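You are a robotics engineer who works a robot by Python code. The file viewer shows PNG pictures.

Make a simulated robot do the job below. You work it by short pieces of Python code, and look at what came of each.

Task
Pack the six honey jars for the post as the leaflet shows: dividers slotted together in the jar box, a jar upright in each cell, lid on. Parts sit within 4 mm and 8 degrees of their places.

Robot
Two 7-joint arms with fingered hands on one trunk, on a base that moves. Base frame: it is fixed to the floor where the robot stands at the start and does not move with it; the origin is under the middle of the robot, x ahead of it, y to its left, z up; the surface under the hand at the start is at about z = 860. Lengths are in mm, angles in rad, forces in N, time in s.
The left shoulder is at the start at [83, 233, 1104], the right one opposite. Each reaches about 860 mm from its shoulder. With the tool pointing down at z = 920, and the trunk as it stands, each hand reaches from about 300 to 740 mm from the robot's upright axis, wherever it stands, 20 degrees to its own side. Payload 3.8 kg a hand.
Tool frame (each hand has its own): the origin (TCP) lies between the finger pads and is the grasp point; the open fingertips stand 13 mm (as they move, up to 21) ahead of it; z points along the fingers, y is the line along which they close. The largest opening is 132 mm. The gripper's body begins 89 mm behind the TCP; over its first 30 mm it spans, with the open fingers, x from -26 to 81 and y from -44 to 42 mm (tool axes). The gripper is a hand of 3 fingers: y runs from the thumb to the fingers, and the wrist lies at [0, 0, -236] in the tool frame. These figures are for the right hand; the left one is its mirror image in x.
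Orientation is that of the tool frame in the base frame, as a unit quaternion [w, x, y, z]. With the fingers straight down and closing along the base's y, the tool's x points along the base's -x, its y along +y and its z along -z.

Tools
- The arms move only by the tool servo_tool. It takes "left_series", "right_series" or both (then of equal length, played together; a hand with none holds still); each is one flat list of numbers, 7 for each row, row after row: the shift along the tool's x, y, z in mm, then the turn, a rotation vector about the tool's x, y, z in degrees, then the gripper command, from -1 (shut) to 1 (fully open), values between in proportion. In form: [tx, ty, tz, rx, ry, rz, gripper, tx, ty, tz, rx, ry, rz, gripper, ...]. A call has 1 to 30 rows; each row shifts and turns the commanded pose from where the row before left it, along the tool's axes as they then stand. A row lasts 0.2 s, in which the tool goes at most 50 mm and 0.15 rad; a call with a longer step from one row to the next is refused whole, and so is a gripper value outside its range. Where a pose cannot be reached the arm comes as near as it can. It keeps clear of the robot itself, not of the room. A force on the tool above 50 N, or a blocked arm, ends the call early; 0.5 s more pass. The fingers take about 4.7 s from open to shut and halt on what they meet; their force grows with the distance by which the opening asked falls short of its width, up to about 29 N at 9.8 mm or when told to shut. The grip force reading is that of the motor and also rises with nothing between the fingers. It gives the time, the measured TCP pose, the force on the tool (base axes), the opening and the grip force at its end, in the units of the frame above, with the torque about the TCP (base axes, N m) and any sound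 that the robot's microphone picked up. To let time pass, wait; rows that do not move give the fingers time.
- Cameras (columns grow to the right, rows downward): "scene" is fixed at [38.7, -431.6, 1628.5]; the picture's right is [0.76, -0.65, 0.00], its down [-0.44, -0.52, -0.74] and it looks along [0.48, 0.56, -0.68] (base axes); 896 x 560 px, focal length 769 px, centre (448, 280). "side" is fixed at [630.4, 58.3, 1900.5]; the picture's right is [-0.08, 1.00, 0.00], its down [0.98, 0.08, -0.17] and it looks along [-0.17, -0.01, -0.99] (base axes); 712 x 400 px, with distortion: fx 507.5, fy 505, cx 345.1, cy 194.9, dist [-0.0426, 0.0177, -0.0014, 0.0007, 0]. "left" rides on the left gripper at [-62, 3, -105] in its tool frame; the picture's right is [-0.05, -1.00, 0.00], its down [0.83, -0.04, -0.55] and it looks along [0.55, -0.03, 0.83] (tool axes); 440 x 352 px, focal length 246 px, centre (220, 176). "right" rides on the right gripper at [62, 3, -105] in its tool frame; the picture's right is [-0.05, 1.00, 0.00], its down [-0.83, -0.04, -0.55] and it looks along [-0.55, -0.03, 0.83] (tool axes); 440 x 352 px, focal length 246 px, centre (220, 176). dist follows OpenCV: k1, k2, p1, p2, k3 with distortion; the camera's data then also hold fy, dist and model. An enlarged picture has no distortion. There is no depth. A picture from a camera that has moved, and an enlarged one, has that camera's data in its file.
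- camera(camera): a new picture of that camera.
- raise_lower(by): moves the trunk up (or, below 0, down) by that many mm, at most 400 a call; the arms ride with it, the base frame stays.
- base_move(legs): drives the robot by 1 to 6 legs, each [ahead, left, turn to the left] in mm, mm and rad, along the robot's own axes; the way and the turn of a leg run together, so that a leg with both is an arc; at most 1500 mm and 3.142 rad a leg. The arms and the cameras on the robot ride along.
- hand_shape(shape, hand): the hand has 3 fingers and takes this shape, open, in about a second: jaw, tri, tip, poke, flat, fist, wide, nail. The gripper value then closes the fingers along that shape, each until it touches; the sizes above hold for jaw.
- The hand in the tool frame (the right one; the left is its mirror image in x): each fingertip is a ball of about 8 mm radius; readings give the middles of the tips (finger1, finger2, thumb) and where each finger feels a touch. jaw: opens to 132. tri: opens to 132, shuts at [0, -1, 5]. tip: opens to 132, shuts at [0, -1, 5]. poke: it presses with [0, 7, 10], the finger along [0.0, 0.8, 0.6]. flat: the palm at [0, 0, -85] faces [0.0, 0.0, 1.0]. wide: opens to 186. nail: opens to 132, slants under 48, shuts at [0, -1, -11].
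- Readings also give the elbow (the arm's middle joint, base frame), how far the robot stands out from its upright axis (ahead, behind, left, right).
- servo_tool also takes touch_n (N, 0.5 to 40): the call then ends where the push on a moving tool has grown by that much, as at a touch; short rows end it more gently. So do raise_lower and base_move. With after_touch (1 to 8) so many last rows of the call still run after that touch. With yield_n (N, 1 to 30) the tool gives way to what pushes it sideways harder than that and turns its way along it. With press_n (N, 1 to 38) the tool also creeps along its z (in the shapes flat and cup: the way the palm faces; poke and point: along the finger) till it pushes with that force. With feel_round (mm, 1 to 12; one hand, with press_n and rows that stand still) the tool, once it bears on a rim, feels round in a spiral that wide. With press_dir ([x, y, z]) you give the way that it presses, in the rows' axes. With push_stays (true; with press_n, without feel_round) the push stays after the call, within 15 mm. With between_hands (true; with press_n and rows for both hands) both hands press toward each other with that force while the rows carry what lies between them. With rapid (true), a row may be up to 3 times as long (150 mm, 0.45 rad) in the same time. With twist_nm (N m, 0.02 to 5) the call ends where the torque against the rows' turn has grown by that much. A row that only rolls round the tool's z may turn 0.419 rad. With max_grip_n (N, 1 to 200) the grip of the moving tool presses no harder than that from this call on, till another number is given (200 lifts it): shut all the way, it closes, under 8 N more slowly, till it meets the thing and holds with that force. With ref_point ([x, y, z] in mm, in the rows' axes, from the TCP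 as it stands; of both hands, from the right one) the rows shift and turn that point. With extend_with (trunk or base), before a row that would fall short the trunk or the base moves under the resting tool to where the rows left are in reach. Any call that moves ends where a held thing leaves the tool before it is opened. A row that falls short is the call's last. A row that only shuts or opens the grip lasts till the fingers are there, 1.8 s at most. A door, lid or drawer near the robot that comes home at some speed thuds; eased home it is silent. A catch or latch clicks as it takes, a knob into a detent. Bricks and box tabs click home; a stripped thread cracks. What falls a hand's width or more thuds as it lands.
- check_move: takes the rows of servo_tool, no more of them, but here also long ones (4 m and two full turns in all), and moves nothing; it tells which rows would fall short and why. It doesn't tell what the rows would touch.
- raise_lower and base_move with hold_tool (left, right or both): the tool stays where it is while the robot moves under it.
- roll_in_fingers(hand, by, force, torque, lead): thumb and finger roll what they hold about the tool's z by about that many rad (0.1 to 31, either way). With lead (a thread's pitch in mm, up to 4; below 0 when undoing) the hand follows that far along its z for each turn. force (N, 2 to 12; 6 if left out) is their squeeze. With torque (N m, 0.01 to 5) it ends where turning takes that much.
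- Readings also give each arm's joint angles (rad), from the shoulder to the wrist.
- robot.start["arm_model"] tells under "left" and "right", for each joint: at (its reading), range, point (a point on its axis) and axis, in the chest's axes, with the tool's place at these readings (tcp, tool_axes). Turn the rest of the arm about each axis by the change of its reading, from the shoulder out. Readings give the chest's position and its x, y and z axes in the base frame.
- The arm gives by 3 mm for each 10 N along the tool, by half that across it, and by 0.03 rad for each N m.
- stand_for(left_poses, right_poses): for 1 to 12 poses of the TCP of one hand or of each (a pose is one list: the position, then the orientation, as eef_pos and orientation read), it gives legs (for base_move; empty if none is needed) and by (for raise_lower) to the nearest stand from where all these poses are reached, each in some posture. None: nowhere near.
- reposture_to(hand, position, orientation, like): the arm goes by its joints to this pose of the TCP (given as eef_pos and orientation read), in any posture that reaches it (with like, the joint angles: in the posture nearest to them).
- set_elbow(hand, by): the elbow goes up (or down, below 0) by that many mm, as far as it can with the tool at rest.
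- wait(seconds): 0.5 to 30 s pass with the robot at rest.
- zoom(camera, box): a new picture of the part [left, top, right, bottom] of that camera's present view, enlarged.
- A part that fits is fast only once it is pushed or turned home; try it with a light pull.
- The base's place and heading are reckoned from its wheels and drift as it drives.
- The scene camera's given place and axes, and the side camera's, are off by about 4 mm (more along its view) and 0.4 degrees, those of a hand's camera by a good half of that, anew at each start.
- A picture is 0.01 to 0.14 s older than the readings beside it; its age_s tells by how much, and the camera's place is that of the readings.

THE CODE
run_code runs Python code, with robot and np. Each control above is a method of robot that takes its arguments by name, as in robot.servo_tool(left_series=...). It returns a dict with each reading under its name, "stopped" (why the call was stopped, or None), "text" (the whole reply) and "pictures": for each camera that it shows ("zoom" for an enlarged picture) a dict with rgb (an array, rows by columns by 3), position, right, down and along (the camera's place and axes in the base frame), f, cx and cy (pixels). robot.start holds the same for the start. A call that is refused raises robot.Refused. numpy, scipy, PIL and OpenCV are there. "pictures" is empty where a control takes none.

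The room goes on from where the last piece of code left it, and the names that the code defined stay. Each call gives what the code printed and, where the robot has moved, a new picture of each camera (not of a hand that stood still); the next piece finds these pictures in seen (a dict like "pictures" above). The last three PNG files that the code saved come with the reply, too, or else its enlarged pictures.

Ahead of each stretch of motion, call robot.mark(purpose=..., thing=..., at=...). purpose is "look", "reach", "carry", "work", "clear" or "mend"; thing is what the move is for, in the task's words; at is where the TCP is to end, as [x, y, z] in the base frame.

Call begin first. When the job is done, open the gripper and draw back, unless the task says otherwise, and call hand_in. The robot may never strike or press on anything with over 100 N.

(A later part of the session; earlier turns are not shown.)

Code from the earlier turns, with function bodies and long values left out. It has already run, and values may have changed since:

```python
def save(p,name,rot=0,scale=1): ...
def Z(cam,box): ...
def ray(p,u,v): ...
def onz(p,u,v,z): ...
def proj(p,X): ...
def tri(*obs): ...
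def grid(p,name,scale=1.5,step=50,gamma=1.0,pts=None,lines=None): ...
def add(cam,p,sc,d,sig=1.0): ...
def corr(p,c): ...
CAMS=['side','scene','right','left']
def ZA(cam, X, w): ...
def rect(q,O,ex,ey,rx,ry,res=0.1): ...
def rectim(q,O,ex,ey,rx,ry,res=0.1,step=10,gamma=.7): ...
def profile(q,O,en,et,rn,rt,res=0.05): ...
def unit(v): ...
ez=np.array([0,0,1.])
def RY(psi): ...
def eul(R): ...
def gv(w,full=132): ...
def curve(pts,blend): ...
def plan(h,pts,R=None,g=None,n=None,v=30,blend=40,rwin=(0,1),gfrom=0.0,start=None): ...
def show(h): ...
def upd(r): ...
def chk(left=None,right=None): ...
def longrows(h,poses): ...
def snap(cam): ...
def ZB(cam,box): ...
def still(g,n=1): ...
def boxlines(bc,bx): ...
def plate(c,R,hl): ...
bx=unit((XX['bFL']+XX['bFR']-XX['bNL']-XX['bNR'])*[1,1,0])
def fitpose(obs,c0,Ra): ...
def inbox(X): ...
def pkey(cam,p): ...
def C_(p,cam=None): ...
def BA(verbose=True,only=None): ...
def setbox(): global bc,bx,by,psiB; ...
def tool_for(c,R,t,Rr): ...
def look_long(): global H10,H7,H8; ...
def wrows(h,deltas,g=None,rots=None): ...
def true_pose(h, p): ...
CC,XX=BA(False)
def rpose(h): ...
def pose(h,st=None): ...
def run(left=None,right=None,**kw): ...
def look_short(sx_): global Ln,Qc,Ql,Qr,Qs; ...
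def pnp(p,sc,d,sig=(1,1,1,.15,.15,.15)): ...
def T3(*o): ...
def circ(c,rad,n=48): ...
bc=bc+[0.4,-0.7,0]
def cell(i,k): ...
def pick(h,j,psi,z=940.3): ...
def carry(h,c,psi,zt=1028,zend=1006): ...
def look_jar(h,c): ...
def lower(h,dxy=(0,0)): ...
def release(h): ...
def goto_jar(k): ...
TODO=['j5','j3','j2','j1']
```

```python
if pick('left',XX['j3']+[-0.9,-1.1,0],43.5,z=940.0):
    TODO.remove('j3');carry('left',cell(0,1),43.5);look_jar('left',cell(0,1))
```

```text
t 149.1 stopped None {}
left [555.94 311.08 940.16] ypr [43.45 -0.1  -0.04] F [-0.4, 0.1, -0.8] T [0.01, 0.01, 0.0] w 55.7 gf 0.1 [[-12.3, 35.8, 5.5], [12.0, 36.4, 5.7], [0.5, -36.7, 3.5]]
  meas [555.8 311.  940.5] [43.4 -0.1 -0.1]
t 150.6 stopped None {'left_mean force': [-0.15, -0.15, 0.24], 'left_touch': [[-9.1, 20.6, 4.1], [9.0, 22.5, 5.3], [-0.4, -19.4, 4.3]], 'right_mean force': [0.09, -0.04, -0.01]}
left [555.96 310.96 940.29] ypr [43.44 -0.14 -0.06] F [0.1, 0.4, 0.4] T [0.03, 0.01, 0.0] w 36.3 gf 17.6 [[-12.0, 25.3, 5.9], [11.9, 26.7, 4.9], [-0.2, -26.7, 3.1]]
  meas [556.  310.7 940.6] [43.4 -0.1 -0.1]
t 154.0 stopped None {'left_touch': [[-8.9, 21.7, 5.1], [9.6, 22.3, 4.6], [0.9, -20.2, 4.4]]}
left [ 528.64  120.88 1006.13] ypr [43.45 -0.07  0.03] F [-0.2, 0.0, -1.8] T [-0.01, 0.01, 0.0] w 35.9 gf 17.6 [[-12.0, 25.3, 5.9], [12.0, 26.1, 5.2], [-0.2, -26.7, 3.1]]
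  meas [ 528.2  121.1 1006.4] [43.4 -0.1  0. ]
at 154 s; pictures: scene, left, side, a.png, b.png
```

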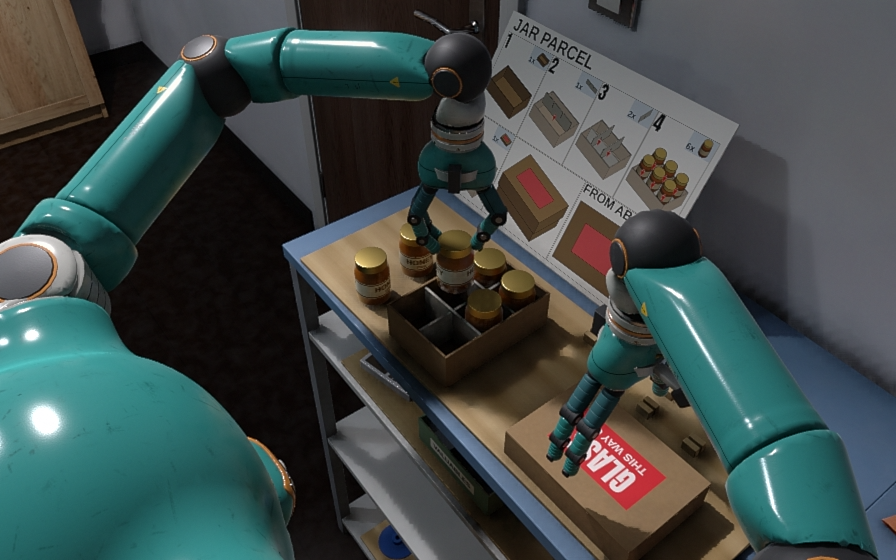

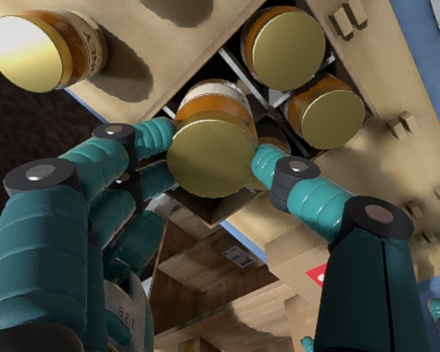

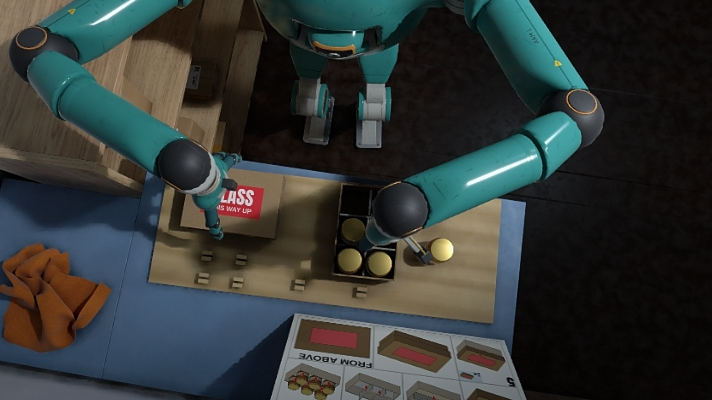

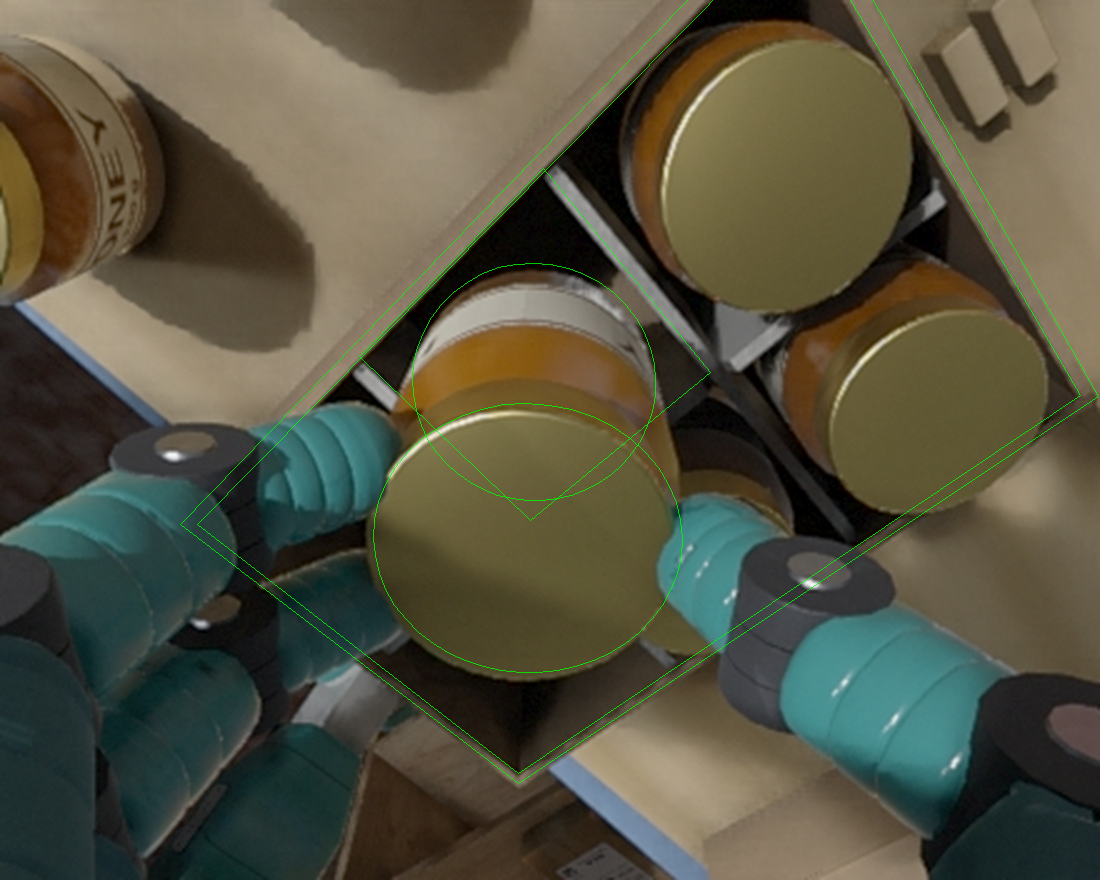

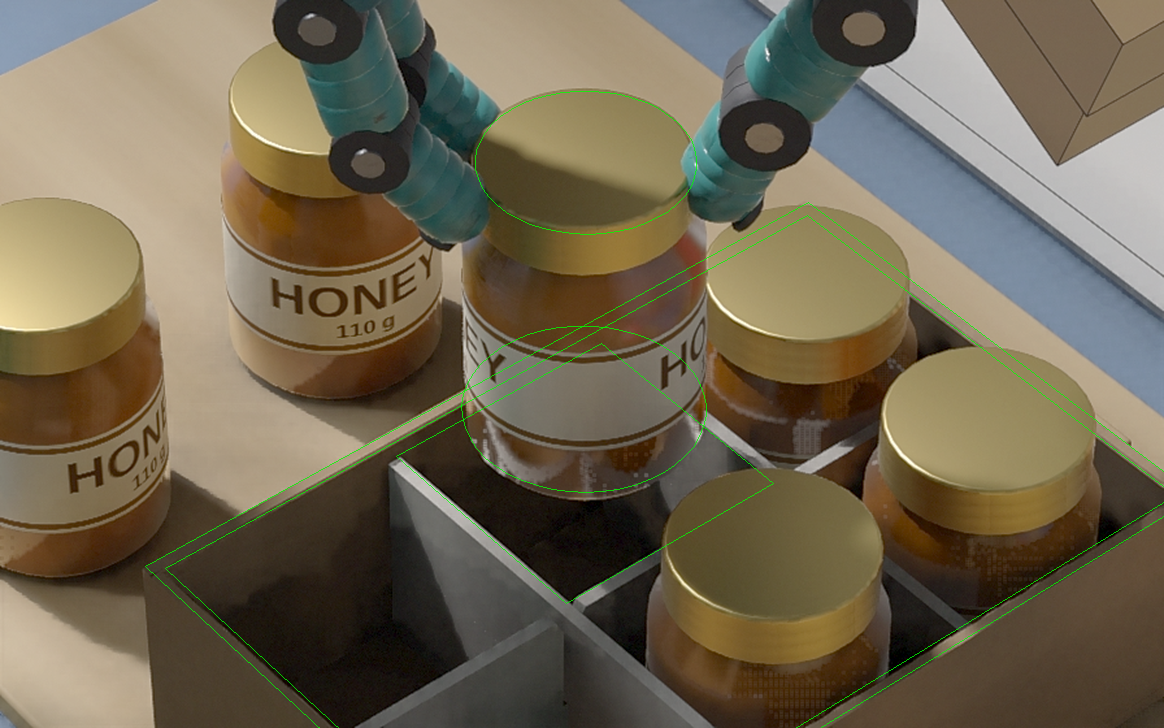

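```python
if lower('left',(0.3,0.0)) and release('left'): goto_jar('j2')
```

```text
t 158.5 stopped stopped in row 20 (left hand): the force on the tool changed by as much as was asked; the commanded pose now lies on the row's line, as far along as the tool got {'left_touch': [[-9.4, 21.1, 5.4], [8.8, 21.7, 5.4], [0.0, -19.3, 4.5]]}
  dead-reckoned [528.9 120.9 939.5] measured [527.6 121.2 945. ]
left [528.53 120.97 944.99] ypr [43.43 -0.11  0.04] F [-0.6, 0.7, -0.9] T [-0.02, 0.0, 0.0] w 35.9 gf 18.4 [[-12.0, 25.3, 5.9], [12.0, 26.1, 5.2], [-0.2, -26.7, 3.1]]
  meas [527.6 121.2 945. ] [43.4 -0.1  0. ]
t 160.4 stopped None {}
left [528.91 121.02 966.63] ypr [43.43 -0.14 -0.03] F [-0.6, -0.5, 0.2] T [0.01, 0.02, 0.01] w 53.3 gf 0.1 [[-11.7, 34.8, 5.0], [11.8, 35.1, 4.1], [-0.2, -36.0, 3.8]]
  meas [529.8 121.1 965.8] [43.4 -0.1 -0.1]
t 162.0 stopped None {}
left [552.54 234.35 963.77] ypr [43.45 -0.1  -0.04] F [0.1, 0.0, 0.4] T [-0.01, 0.03, 0.02] w 56.8 gf 0.1 [[-11.2, 37.0, 5.2], [11.9, 35.7, 4.9], [-0.5, -36.8, 3.7]]
  meas [552.3 234.2 963.2] [43.4 -0.1 -0.1]
at 162 s; pictures: scene, left, side, a.png, b.png
```

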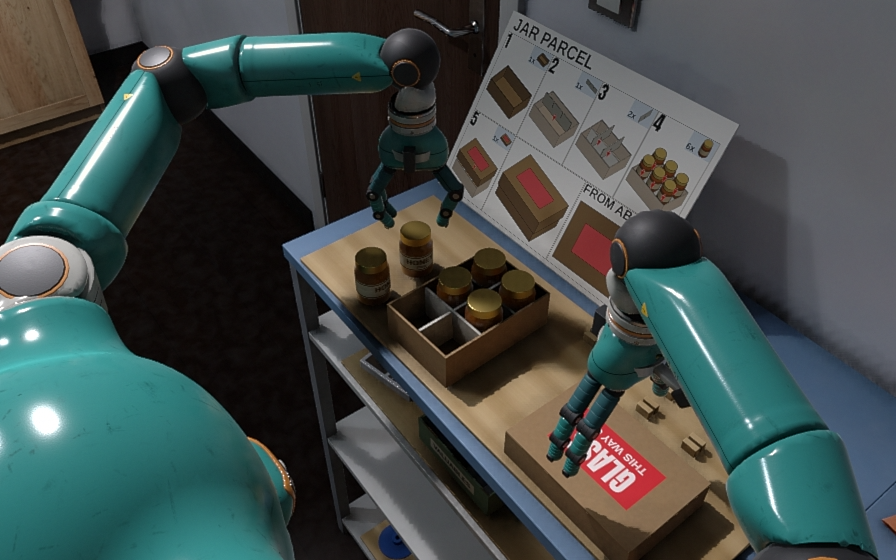

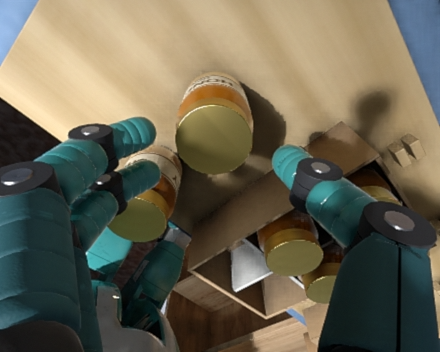

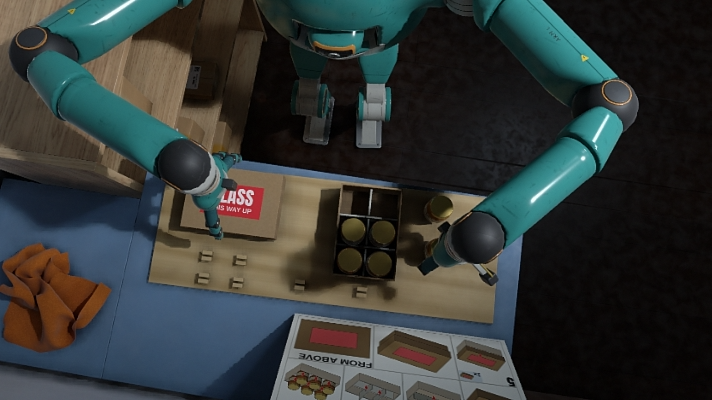

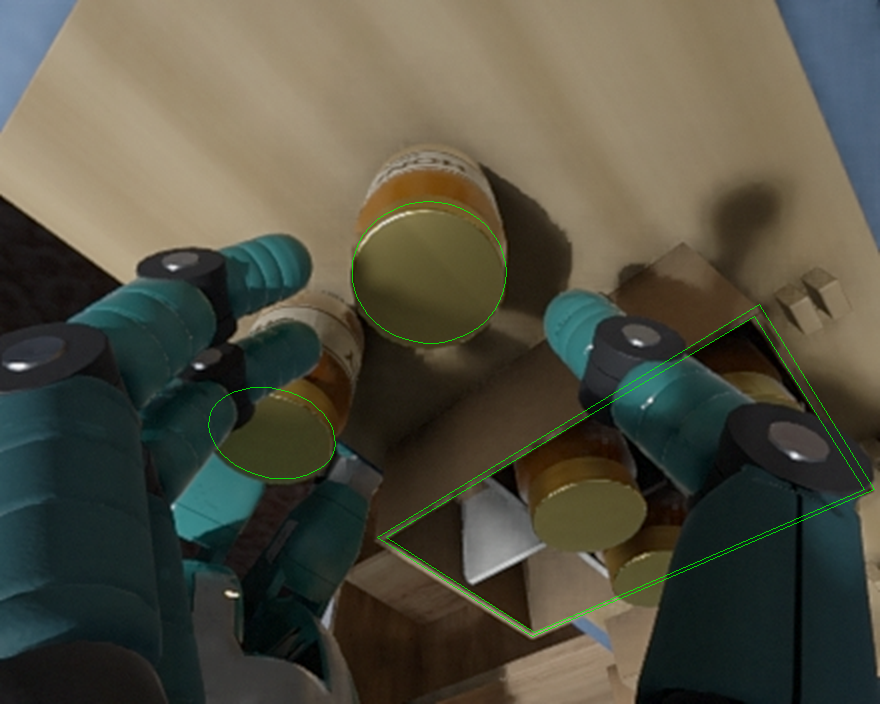

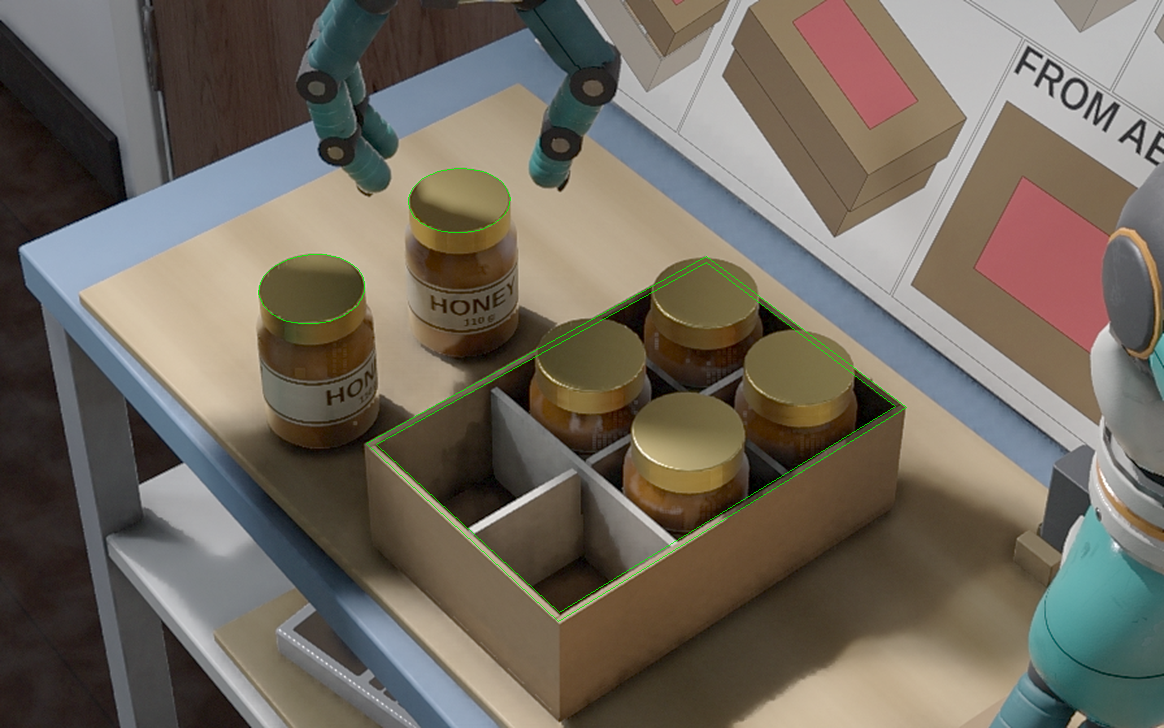

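```python
if pick('left',XX['j2']+[-0.4,-0.5,0],43.5,z=940.0):
    TODO.remove('j2');carry('left',cell(-1,-1),43.5);look_jar('left',cell(-1,-1))
```

```text
t 163.5 stopped None {}
left [552.22 234.18 940.14] ypr [43.38  0.16  0.19] F [0.0, -0.3, 0.2] T [0.0, -0.01, -0.02] w 55.7 gf 0.1 [[-12.0, 36.9, 4.8], [11.8, 35.3, 5.6], [-0.5, -36.8, 3.7]]
  meas [552.1 234.8 940.5] [43.3  0.2  0.3]
t 165.1 stopped None {'left_mean force': [0.13, -0.03, -0.06], 'left_touch': [[-10.4, 21.0, 4.9], [8.6, 20.7, 5.2], [-0.3, -19.7, 4.3]], 'right_mean force': [0.15, -0.12, -0.01]}
left [552.23 234.35 940.19] ypr [43.34  0.18  0.18] F [-0.2, 0.0, -0.1] T [0.01, -0.02, 0.01] w 36.2 gf 18.4 [[-12.4, 25.7, 4.8], [12.0, 25.9, 5.0], [-0.3, -25.5, 3.7]]
  meas [552.3 234.7 940.3] [43.3  0.2  0.2]
t 168.6 stopped None {'left_touch': [[-10.5, 21.3, 4.8], [8.0, 20.9, 5.1], [0.4, -19.7, 3.8]]}
left [ 468.95   63.53 1006.12] ypr [43.71  0.07 -0.03] F [0.2, 0.1, -1.8] T [0.01, 0.01, 0.01] w 35.9 gf 17.3 [[-12.4, 25.7, 4.8], [12.0, 25.9, 5.0], [-0.3, -25.5, 3.7]]
  meas [ 469.5   63.  1006.4] [43.8  0.1 -0. ]
at 169 s; pictures: scene, left, side, a.png, b.png
```

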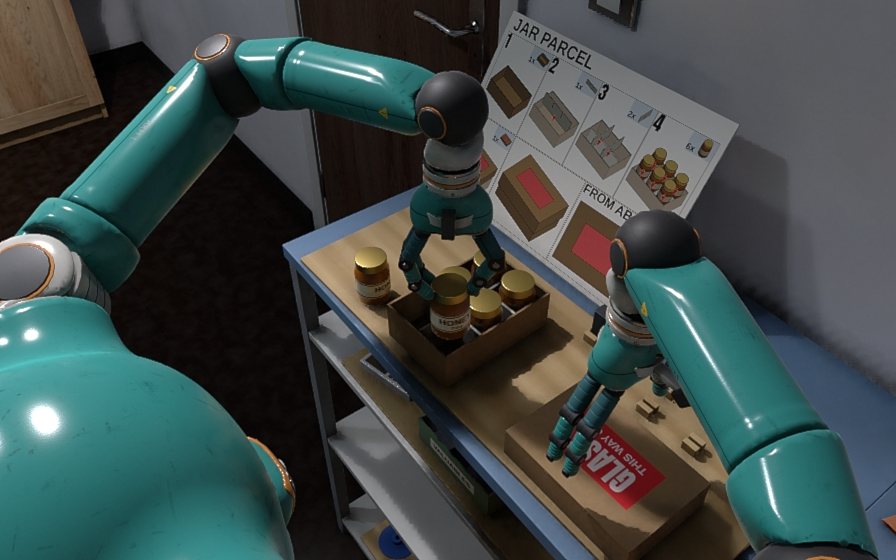

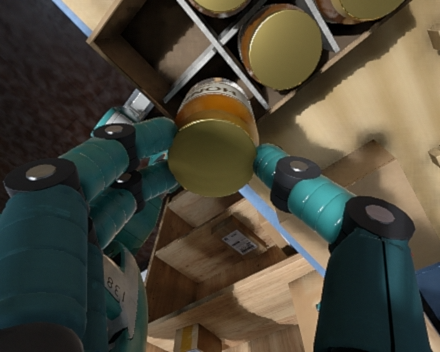

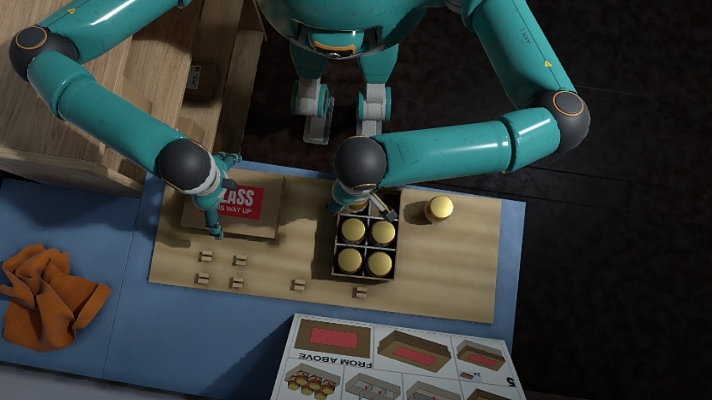

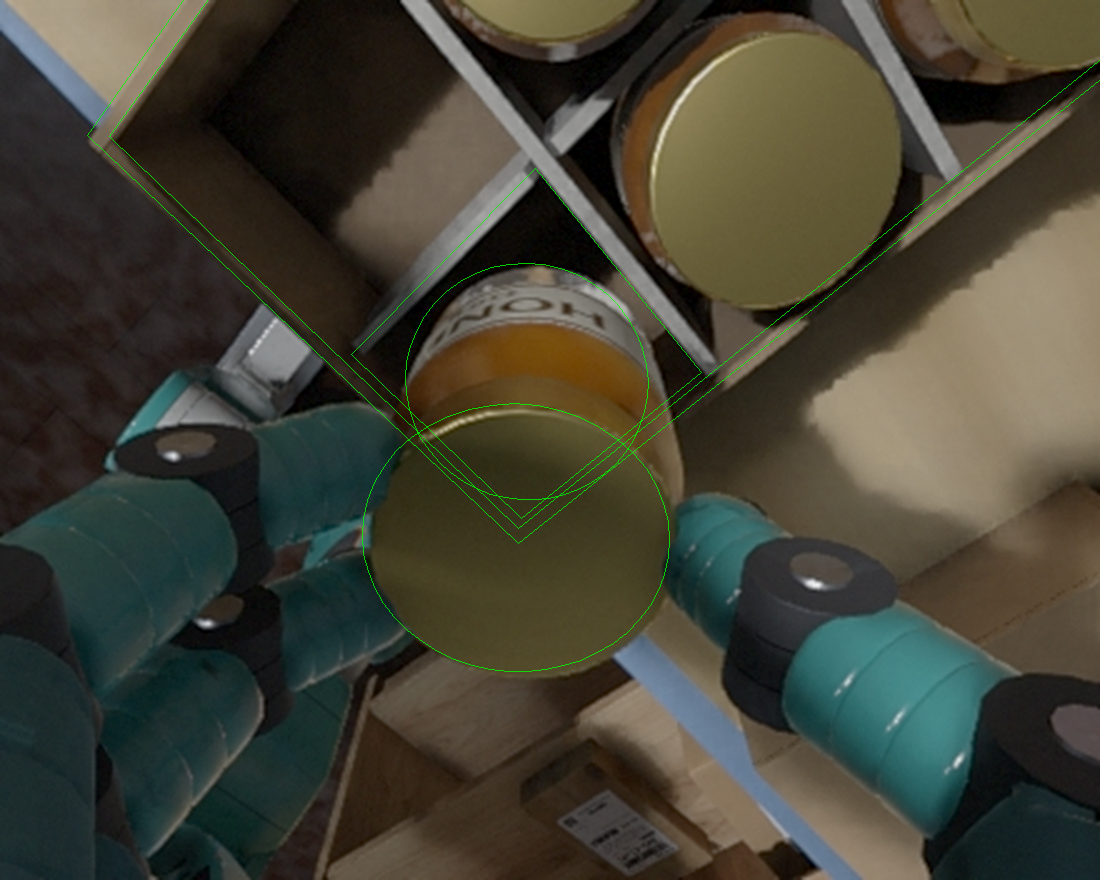

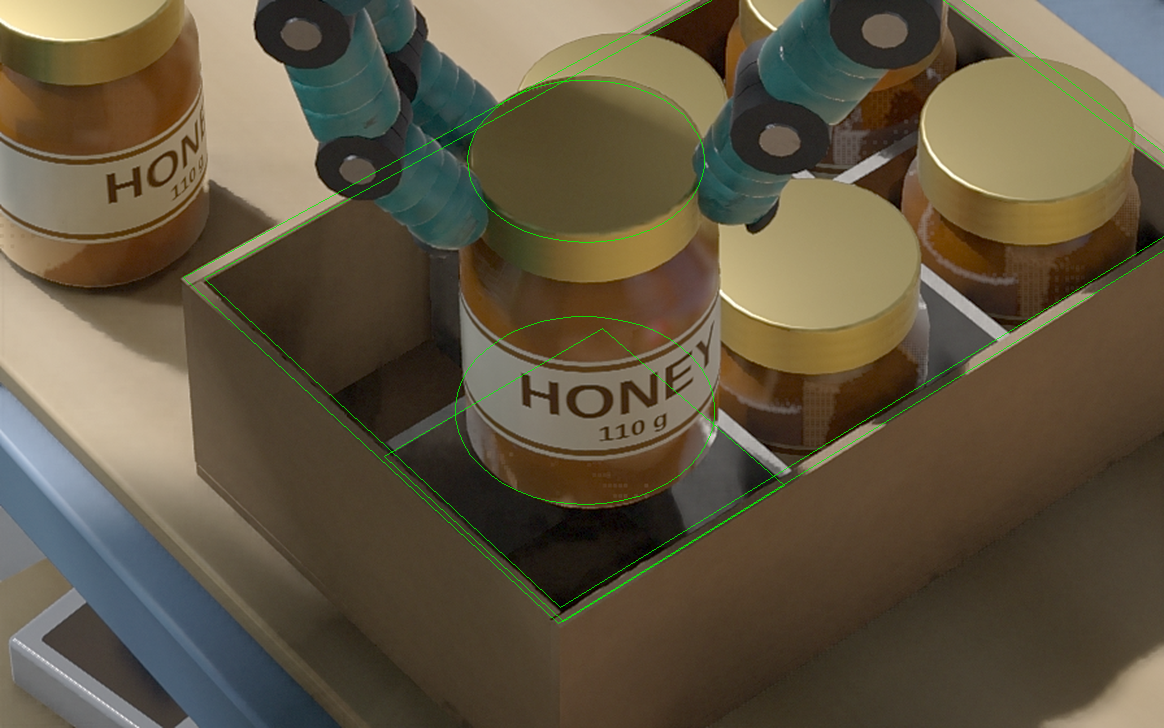

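```python
if lower('left',(-0.9,0.5)) and release('left'): goto_jar('j1')
```

```text
t 173.2 stopped stopped in row 21 (left hand): the force on the tool changed by as much as was asked; the commanded pose now lies on the row's line, as far along as the tool got {'left_touch': [[-10.1, 20.1, 4.9], [8.8, 21.4, 4.9], [0.1, -19.4, 3.8]]}
  dead-reckoned [468.1  64.  939.5] measured [468.5  63.6 944.3]
left [468.19  63.91 944.26] ypr [43.79  0.11 -0.04] F [0.6, 0.6, 0.7] T [0.0, 0.01, 0.0] w 35.9 gf 17.6 [[-12.4, 25.7, 4.8], [12.0, 25.9, 5.0], [-0.3, -25.5, 3.7]]
  meas [468.5  63.6 944.3] [43.8  0.1 -0. ]
t 175.1 stopped None {}
left [468.32  63.96 966.49] ypr [43.79  0.15 -0.15] F [-0.1, -0.2, 0.2] T [-0.01, -0.01, 0.01] w 53.5 gf 0.1 [[-12.0, 34.5, 4.7], [12.6, 33.5, 5.1], [0.2, -35.8, 4.0]]
  meas [468.6  64.1 967. ] [43.8  0.2 -0.2]
t 176.9 stopped None {}
left [470.47 229.55 963.55] ypr [43.35 -0.12  0.13] F [-0.6, 0.2, 0.1] T [-0.02, 0.0, 0.0] w 56.8 gf 0.2 [[-12.1, 36.2, 4.7], [11.8, 36.0, 4.8], [0.5, -38.2, 4.1]]
  meas [470.6 230.  962.5] [43.3 -0.2  0.2]
at 177 s; pictures: scene, left, side, a.png, b.png
```

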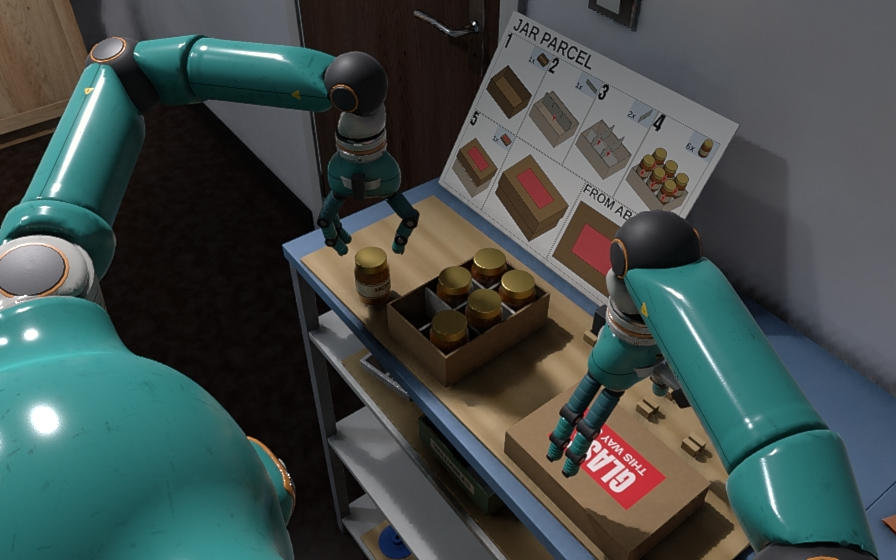

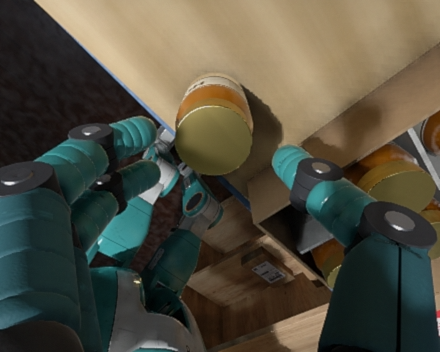

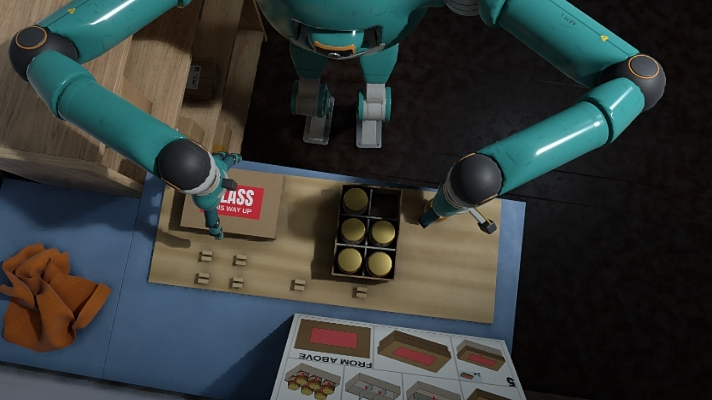

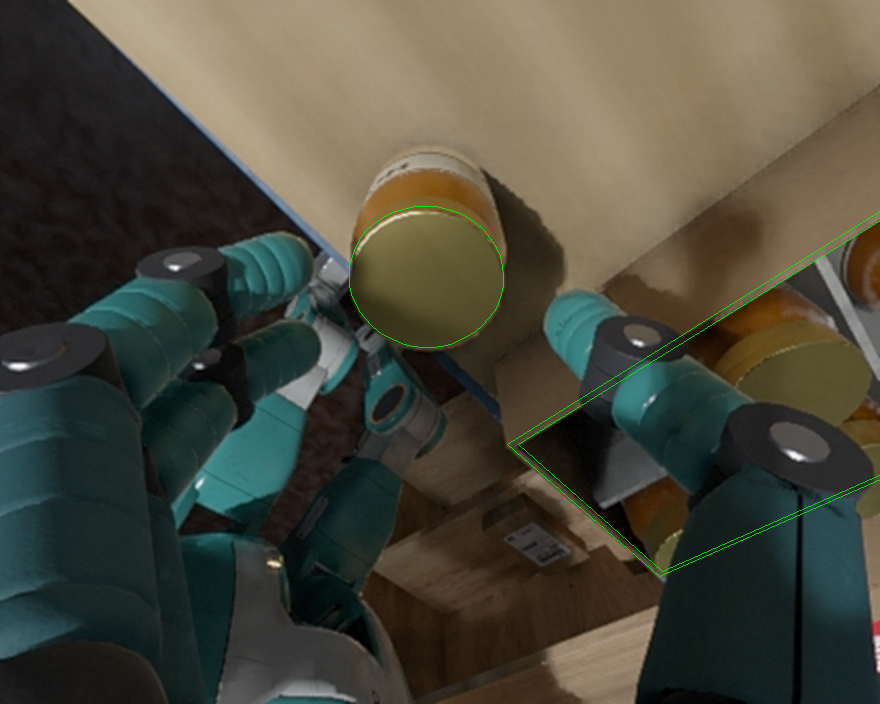

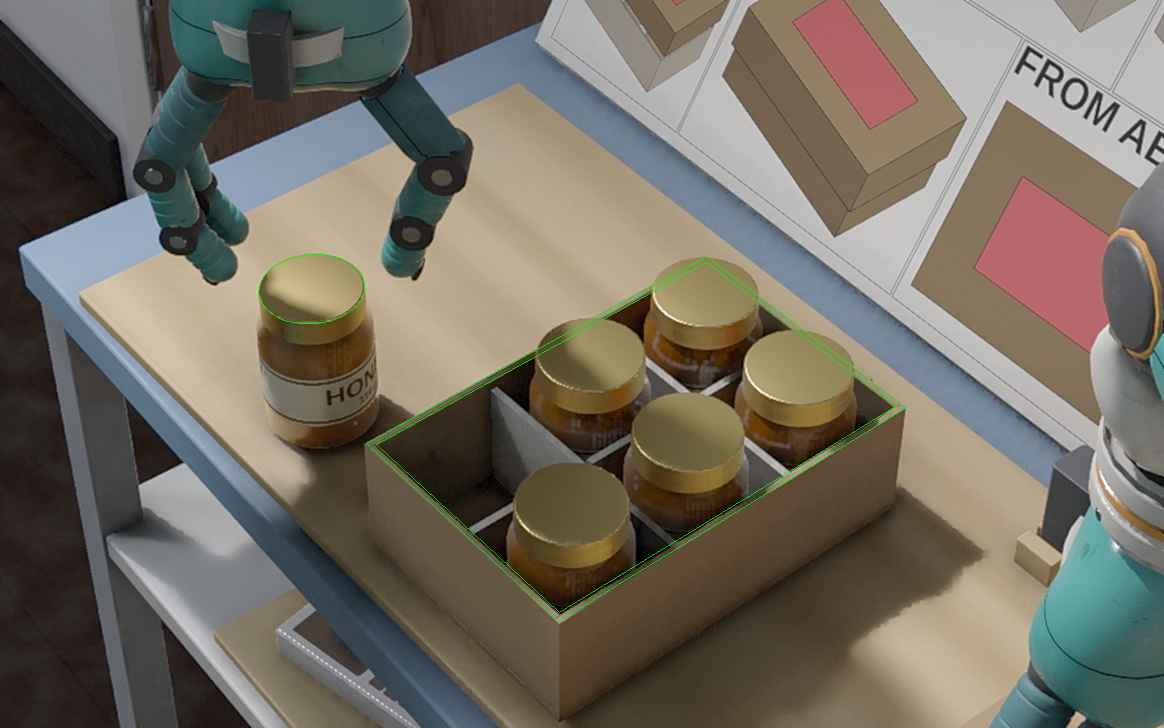

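```python
if pick('left',XX['j1']+[-0.4,-0.5,0],43.5,z=940.3):
    TODO.remove('j1');carry('left',cell(-1,1),43.5,zt=1022);look_jar('left',cell(-1,1))
```

```text
t 178.3 stopped None {}
left [469.79 228.89 940.29] ypr [43.38  0.02 -0.18] F [0.4, -0.1, -0.1] T [0.0, 0.0, 0.02] w 55.6 gf 0.1 [[-12.4, 34.7, 5.1], [11.8, 34.7, 5.0], [-0.3, -37.1, 4.0]]
  meas [469.3 229.  940.3] [43.3  0.  -0.3]
t 180.0 stopped None {'left_mean force': [-0.13, 0.14, 0.05], 'left_touch': [[-9.4, 21.5, 5.4], [9.0, 21.1, 5.1], [-0.1, -19.6, 5.1]], 'right_mean force': [0.05, -0.1, -0.03]}
left [469.56 228.88 940.35] ypr [43.34  0.12 -0.19] F [0.9, -0.7, -0.5] T [-0.01, 0.02, -0.01] w 37.1 gf 14.5 [[-12.3, 26.8, 5.3], [12.0, 25.8, 4.0], [0.3, -25.9, 3.7]]
  meas [469.  228.9 940.5] [43.3  0.2 -0.2]
t 182.5 stopped None {'left_touch': [[-9.3, 22.4, 4.9], [9.5, 21.5, 4.7], [0.0, -20.0, 4.5]]}
left [ 470.34  122.46 1006.04] ypr [43.71 -0.09  0.21] F [1.1, -0.1, -1.1] T [0.01, 0.03, 0.01] w 36.2 gf 17.4 [[-12.3, 26.8, 5.3], [12.0, 25.8, 4.0], [0.3, -25.9, 3.7]]
  meas [ 470.5  122.8 1006.1] [43.8 -0.1  0.3]
at 183 s; pictures: scene, left, side, a.png, b.png
```

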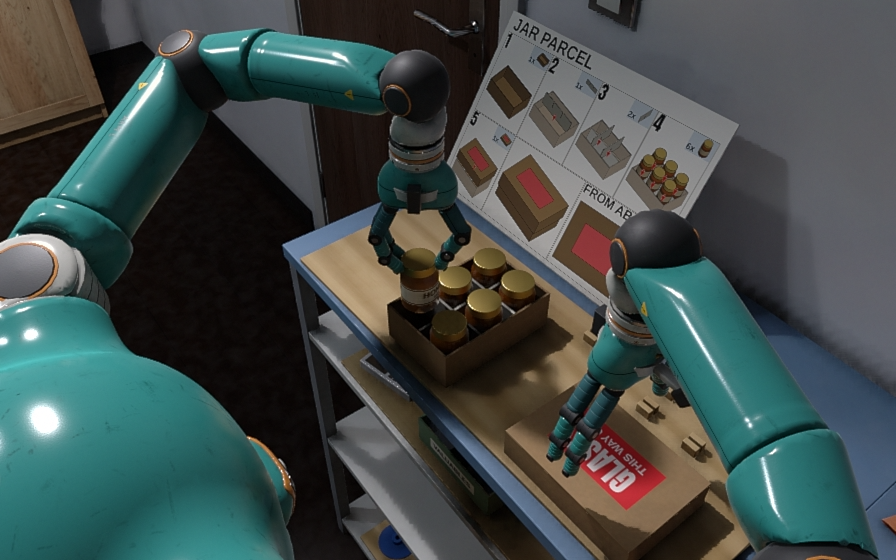

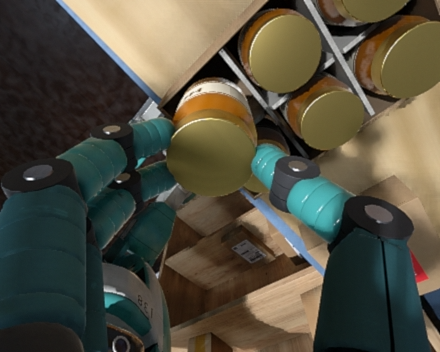

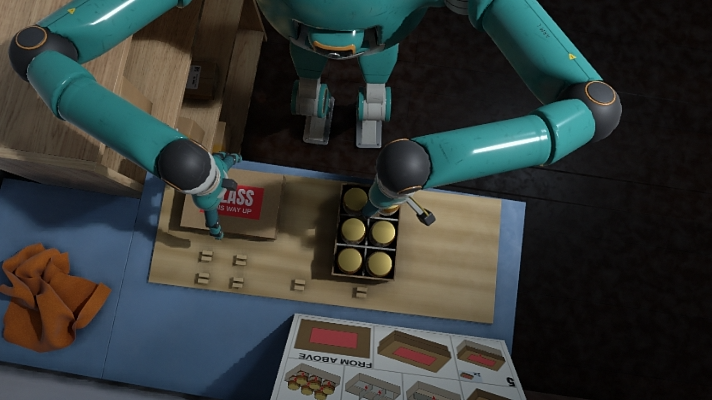

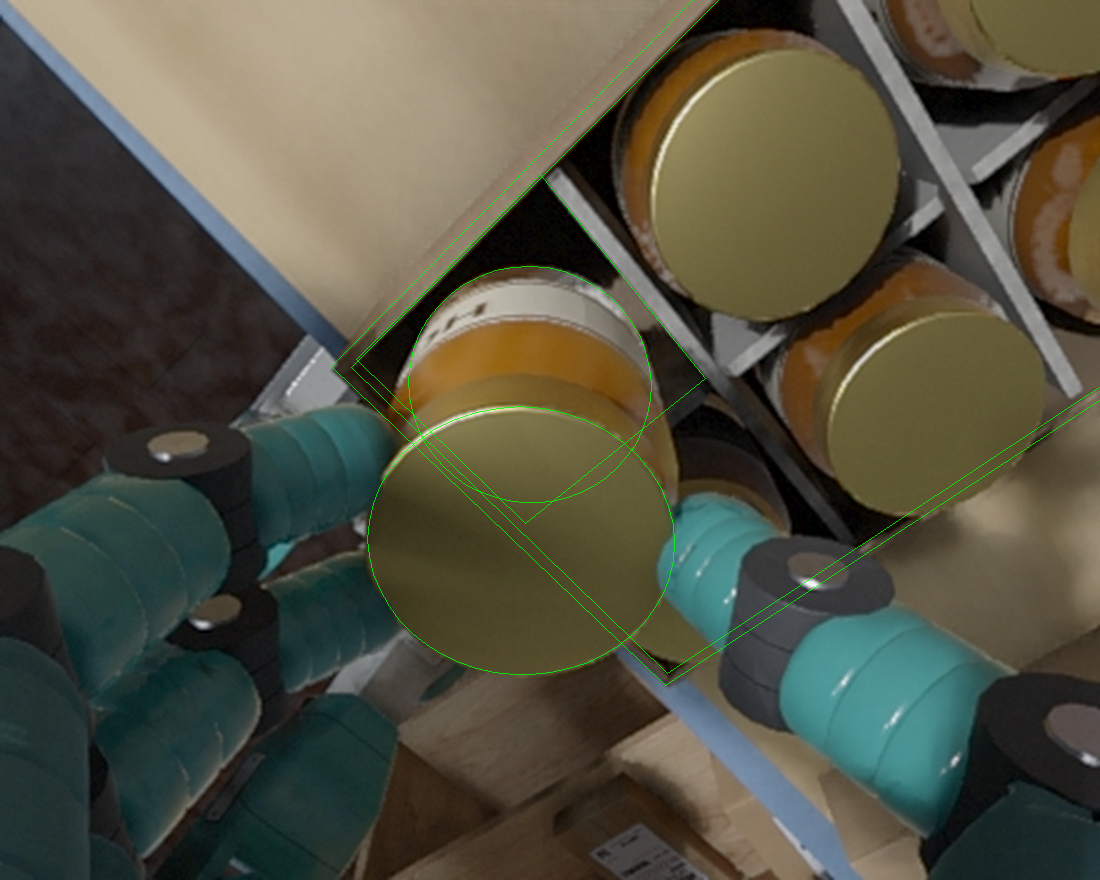

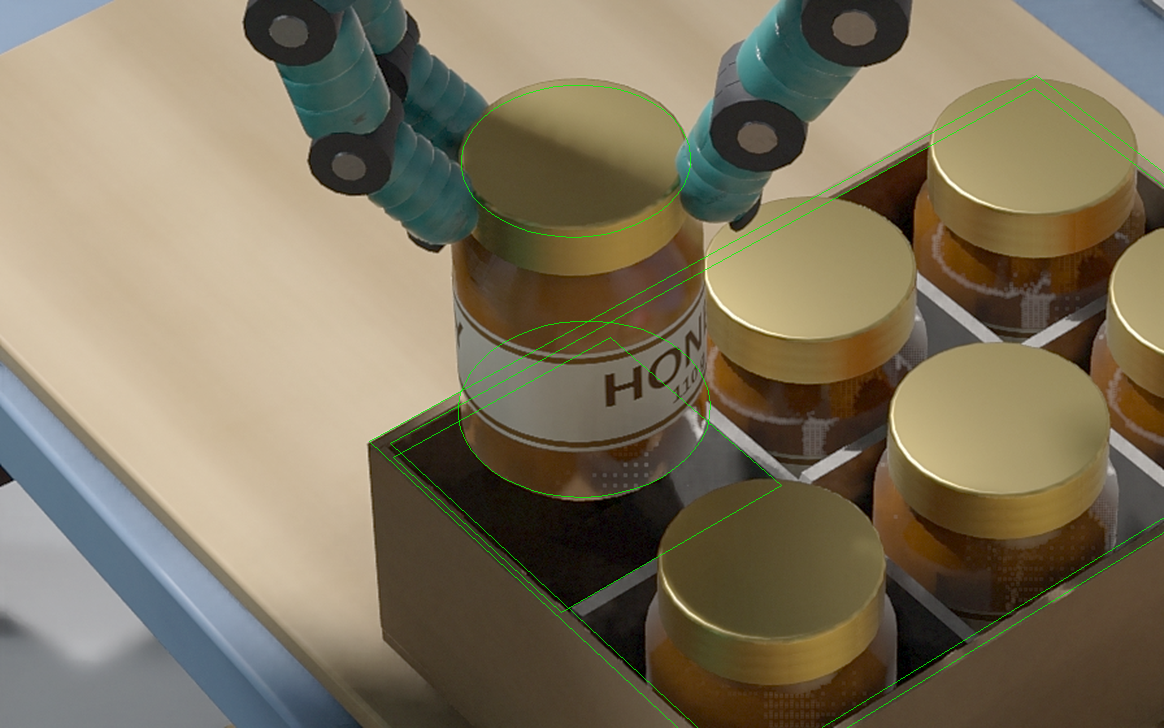

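```python
if lower('left',(0.0,-0.5)) and release('left'):
    p,R=pose('left');robot.mark(purpose='clear',thing='honey jar',at=[585.0,300.0,990.0])
    run(left=plan('left',[[p[0],p[1],988],[585,300,990]],RY(68),gv(90),v=35,blend=18))
    for c in CAMS: snap(c)
    N2=ZB('side',[322,178,422,286]);grid(C_(N2),'a.png',1.8,gamma=.6,step=0,lines=[circ(cell(i,k)+ez*17,21.8) for i in(-1,0,1) for k in (-1,1)])
    N3=ZB('scene',[375,240,565,390]);grid(C_(N3),'b.png',1.5,gamma=.6,step=0)
    N5=ZB('left',[100,180,340,352]);grid(C_(N5),'c.png',3,gamma=.7,step=0)
```

```text
t 187.2 stopped stopped in row 21 (left hand): the force on the tool changed by as much as was asked; the commanded pose now lies on the row's line, as far along as the tool got {'left_touch': [[-9.2, 22.0, 5.2], [9.2, 20.2, 5.0], [0.6, -20.0, 4.2]]}
  dead-reckoned [470.3 122.  939.5] measured [470.9 121.  943.6]
left [470.5  121.68 943.64] ypr [43.79 -0.13  0.3 ] F [-0.1, 0.4, 1.0] T [-0.01, -0.02, 0.01] w 36.9 gf 18.3 [[-12.3, 26.2, 5.0], [12.0, 25.8, 4.0], [0.3, -25.9, 3.7]]
  meas [470.9 121.  943.6] [43.8 -0.1  0.3]
t 189.1 stopped None {}
left [470.78 121.42 965.43] ypr [43.79 -0.13  0.3 ] F [0.1, 1.3, 0.3] T [0.01, -0.02, 0.01] w 53.4 gf 0.0 [[-12.0, 34.5, 5.9], [11.9, 34.9, 5.0], [0.5, -36.3, 3.7]]
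  meas [471.4 120.8 964.9] [43.8 -0.1  0.3]
t 191.3 stopped None {}
left [585.2  300.38 989.56] ypr [67.88  0.07 -0.04] F [0.2, 0.8, 0.7] T [0.02, 0.0, -0.03] w 87.6 gf 0.1 [[-11.8, 52.8, 5.5], [12.5, 53.0, 5.5], [-0.1, -53.3, 4.6]]
  meas [585.7 301.3 988.5] [67.8  0.1 -0.1]
at 191 s; pictures: scene, left, side, a.png, b.png, c.png
```

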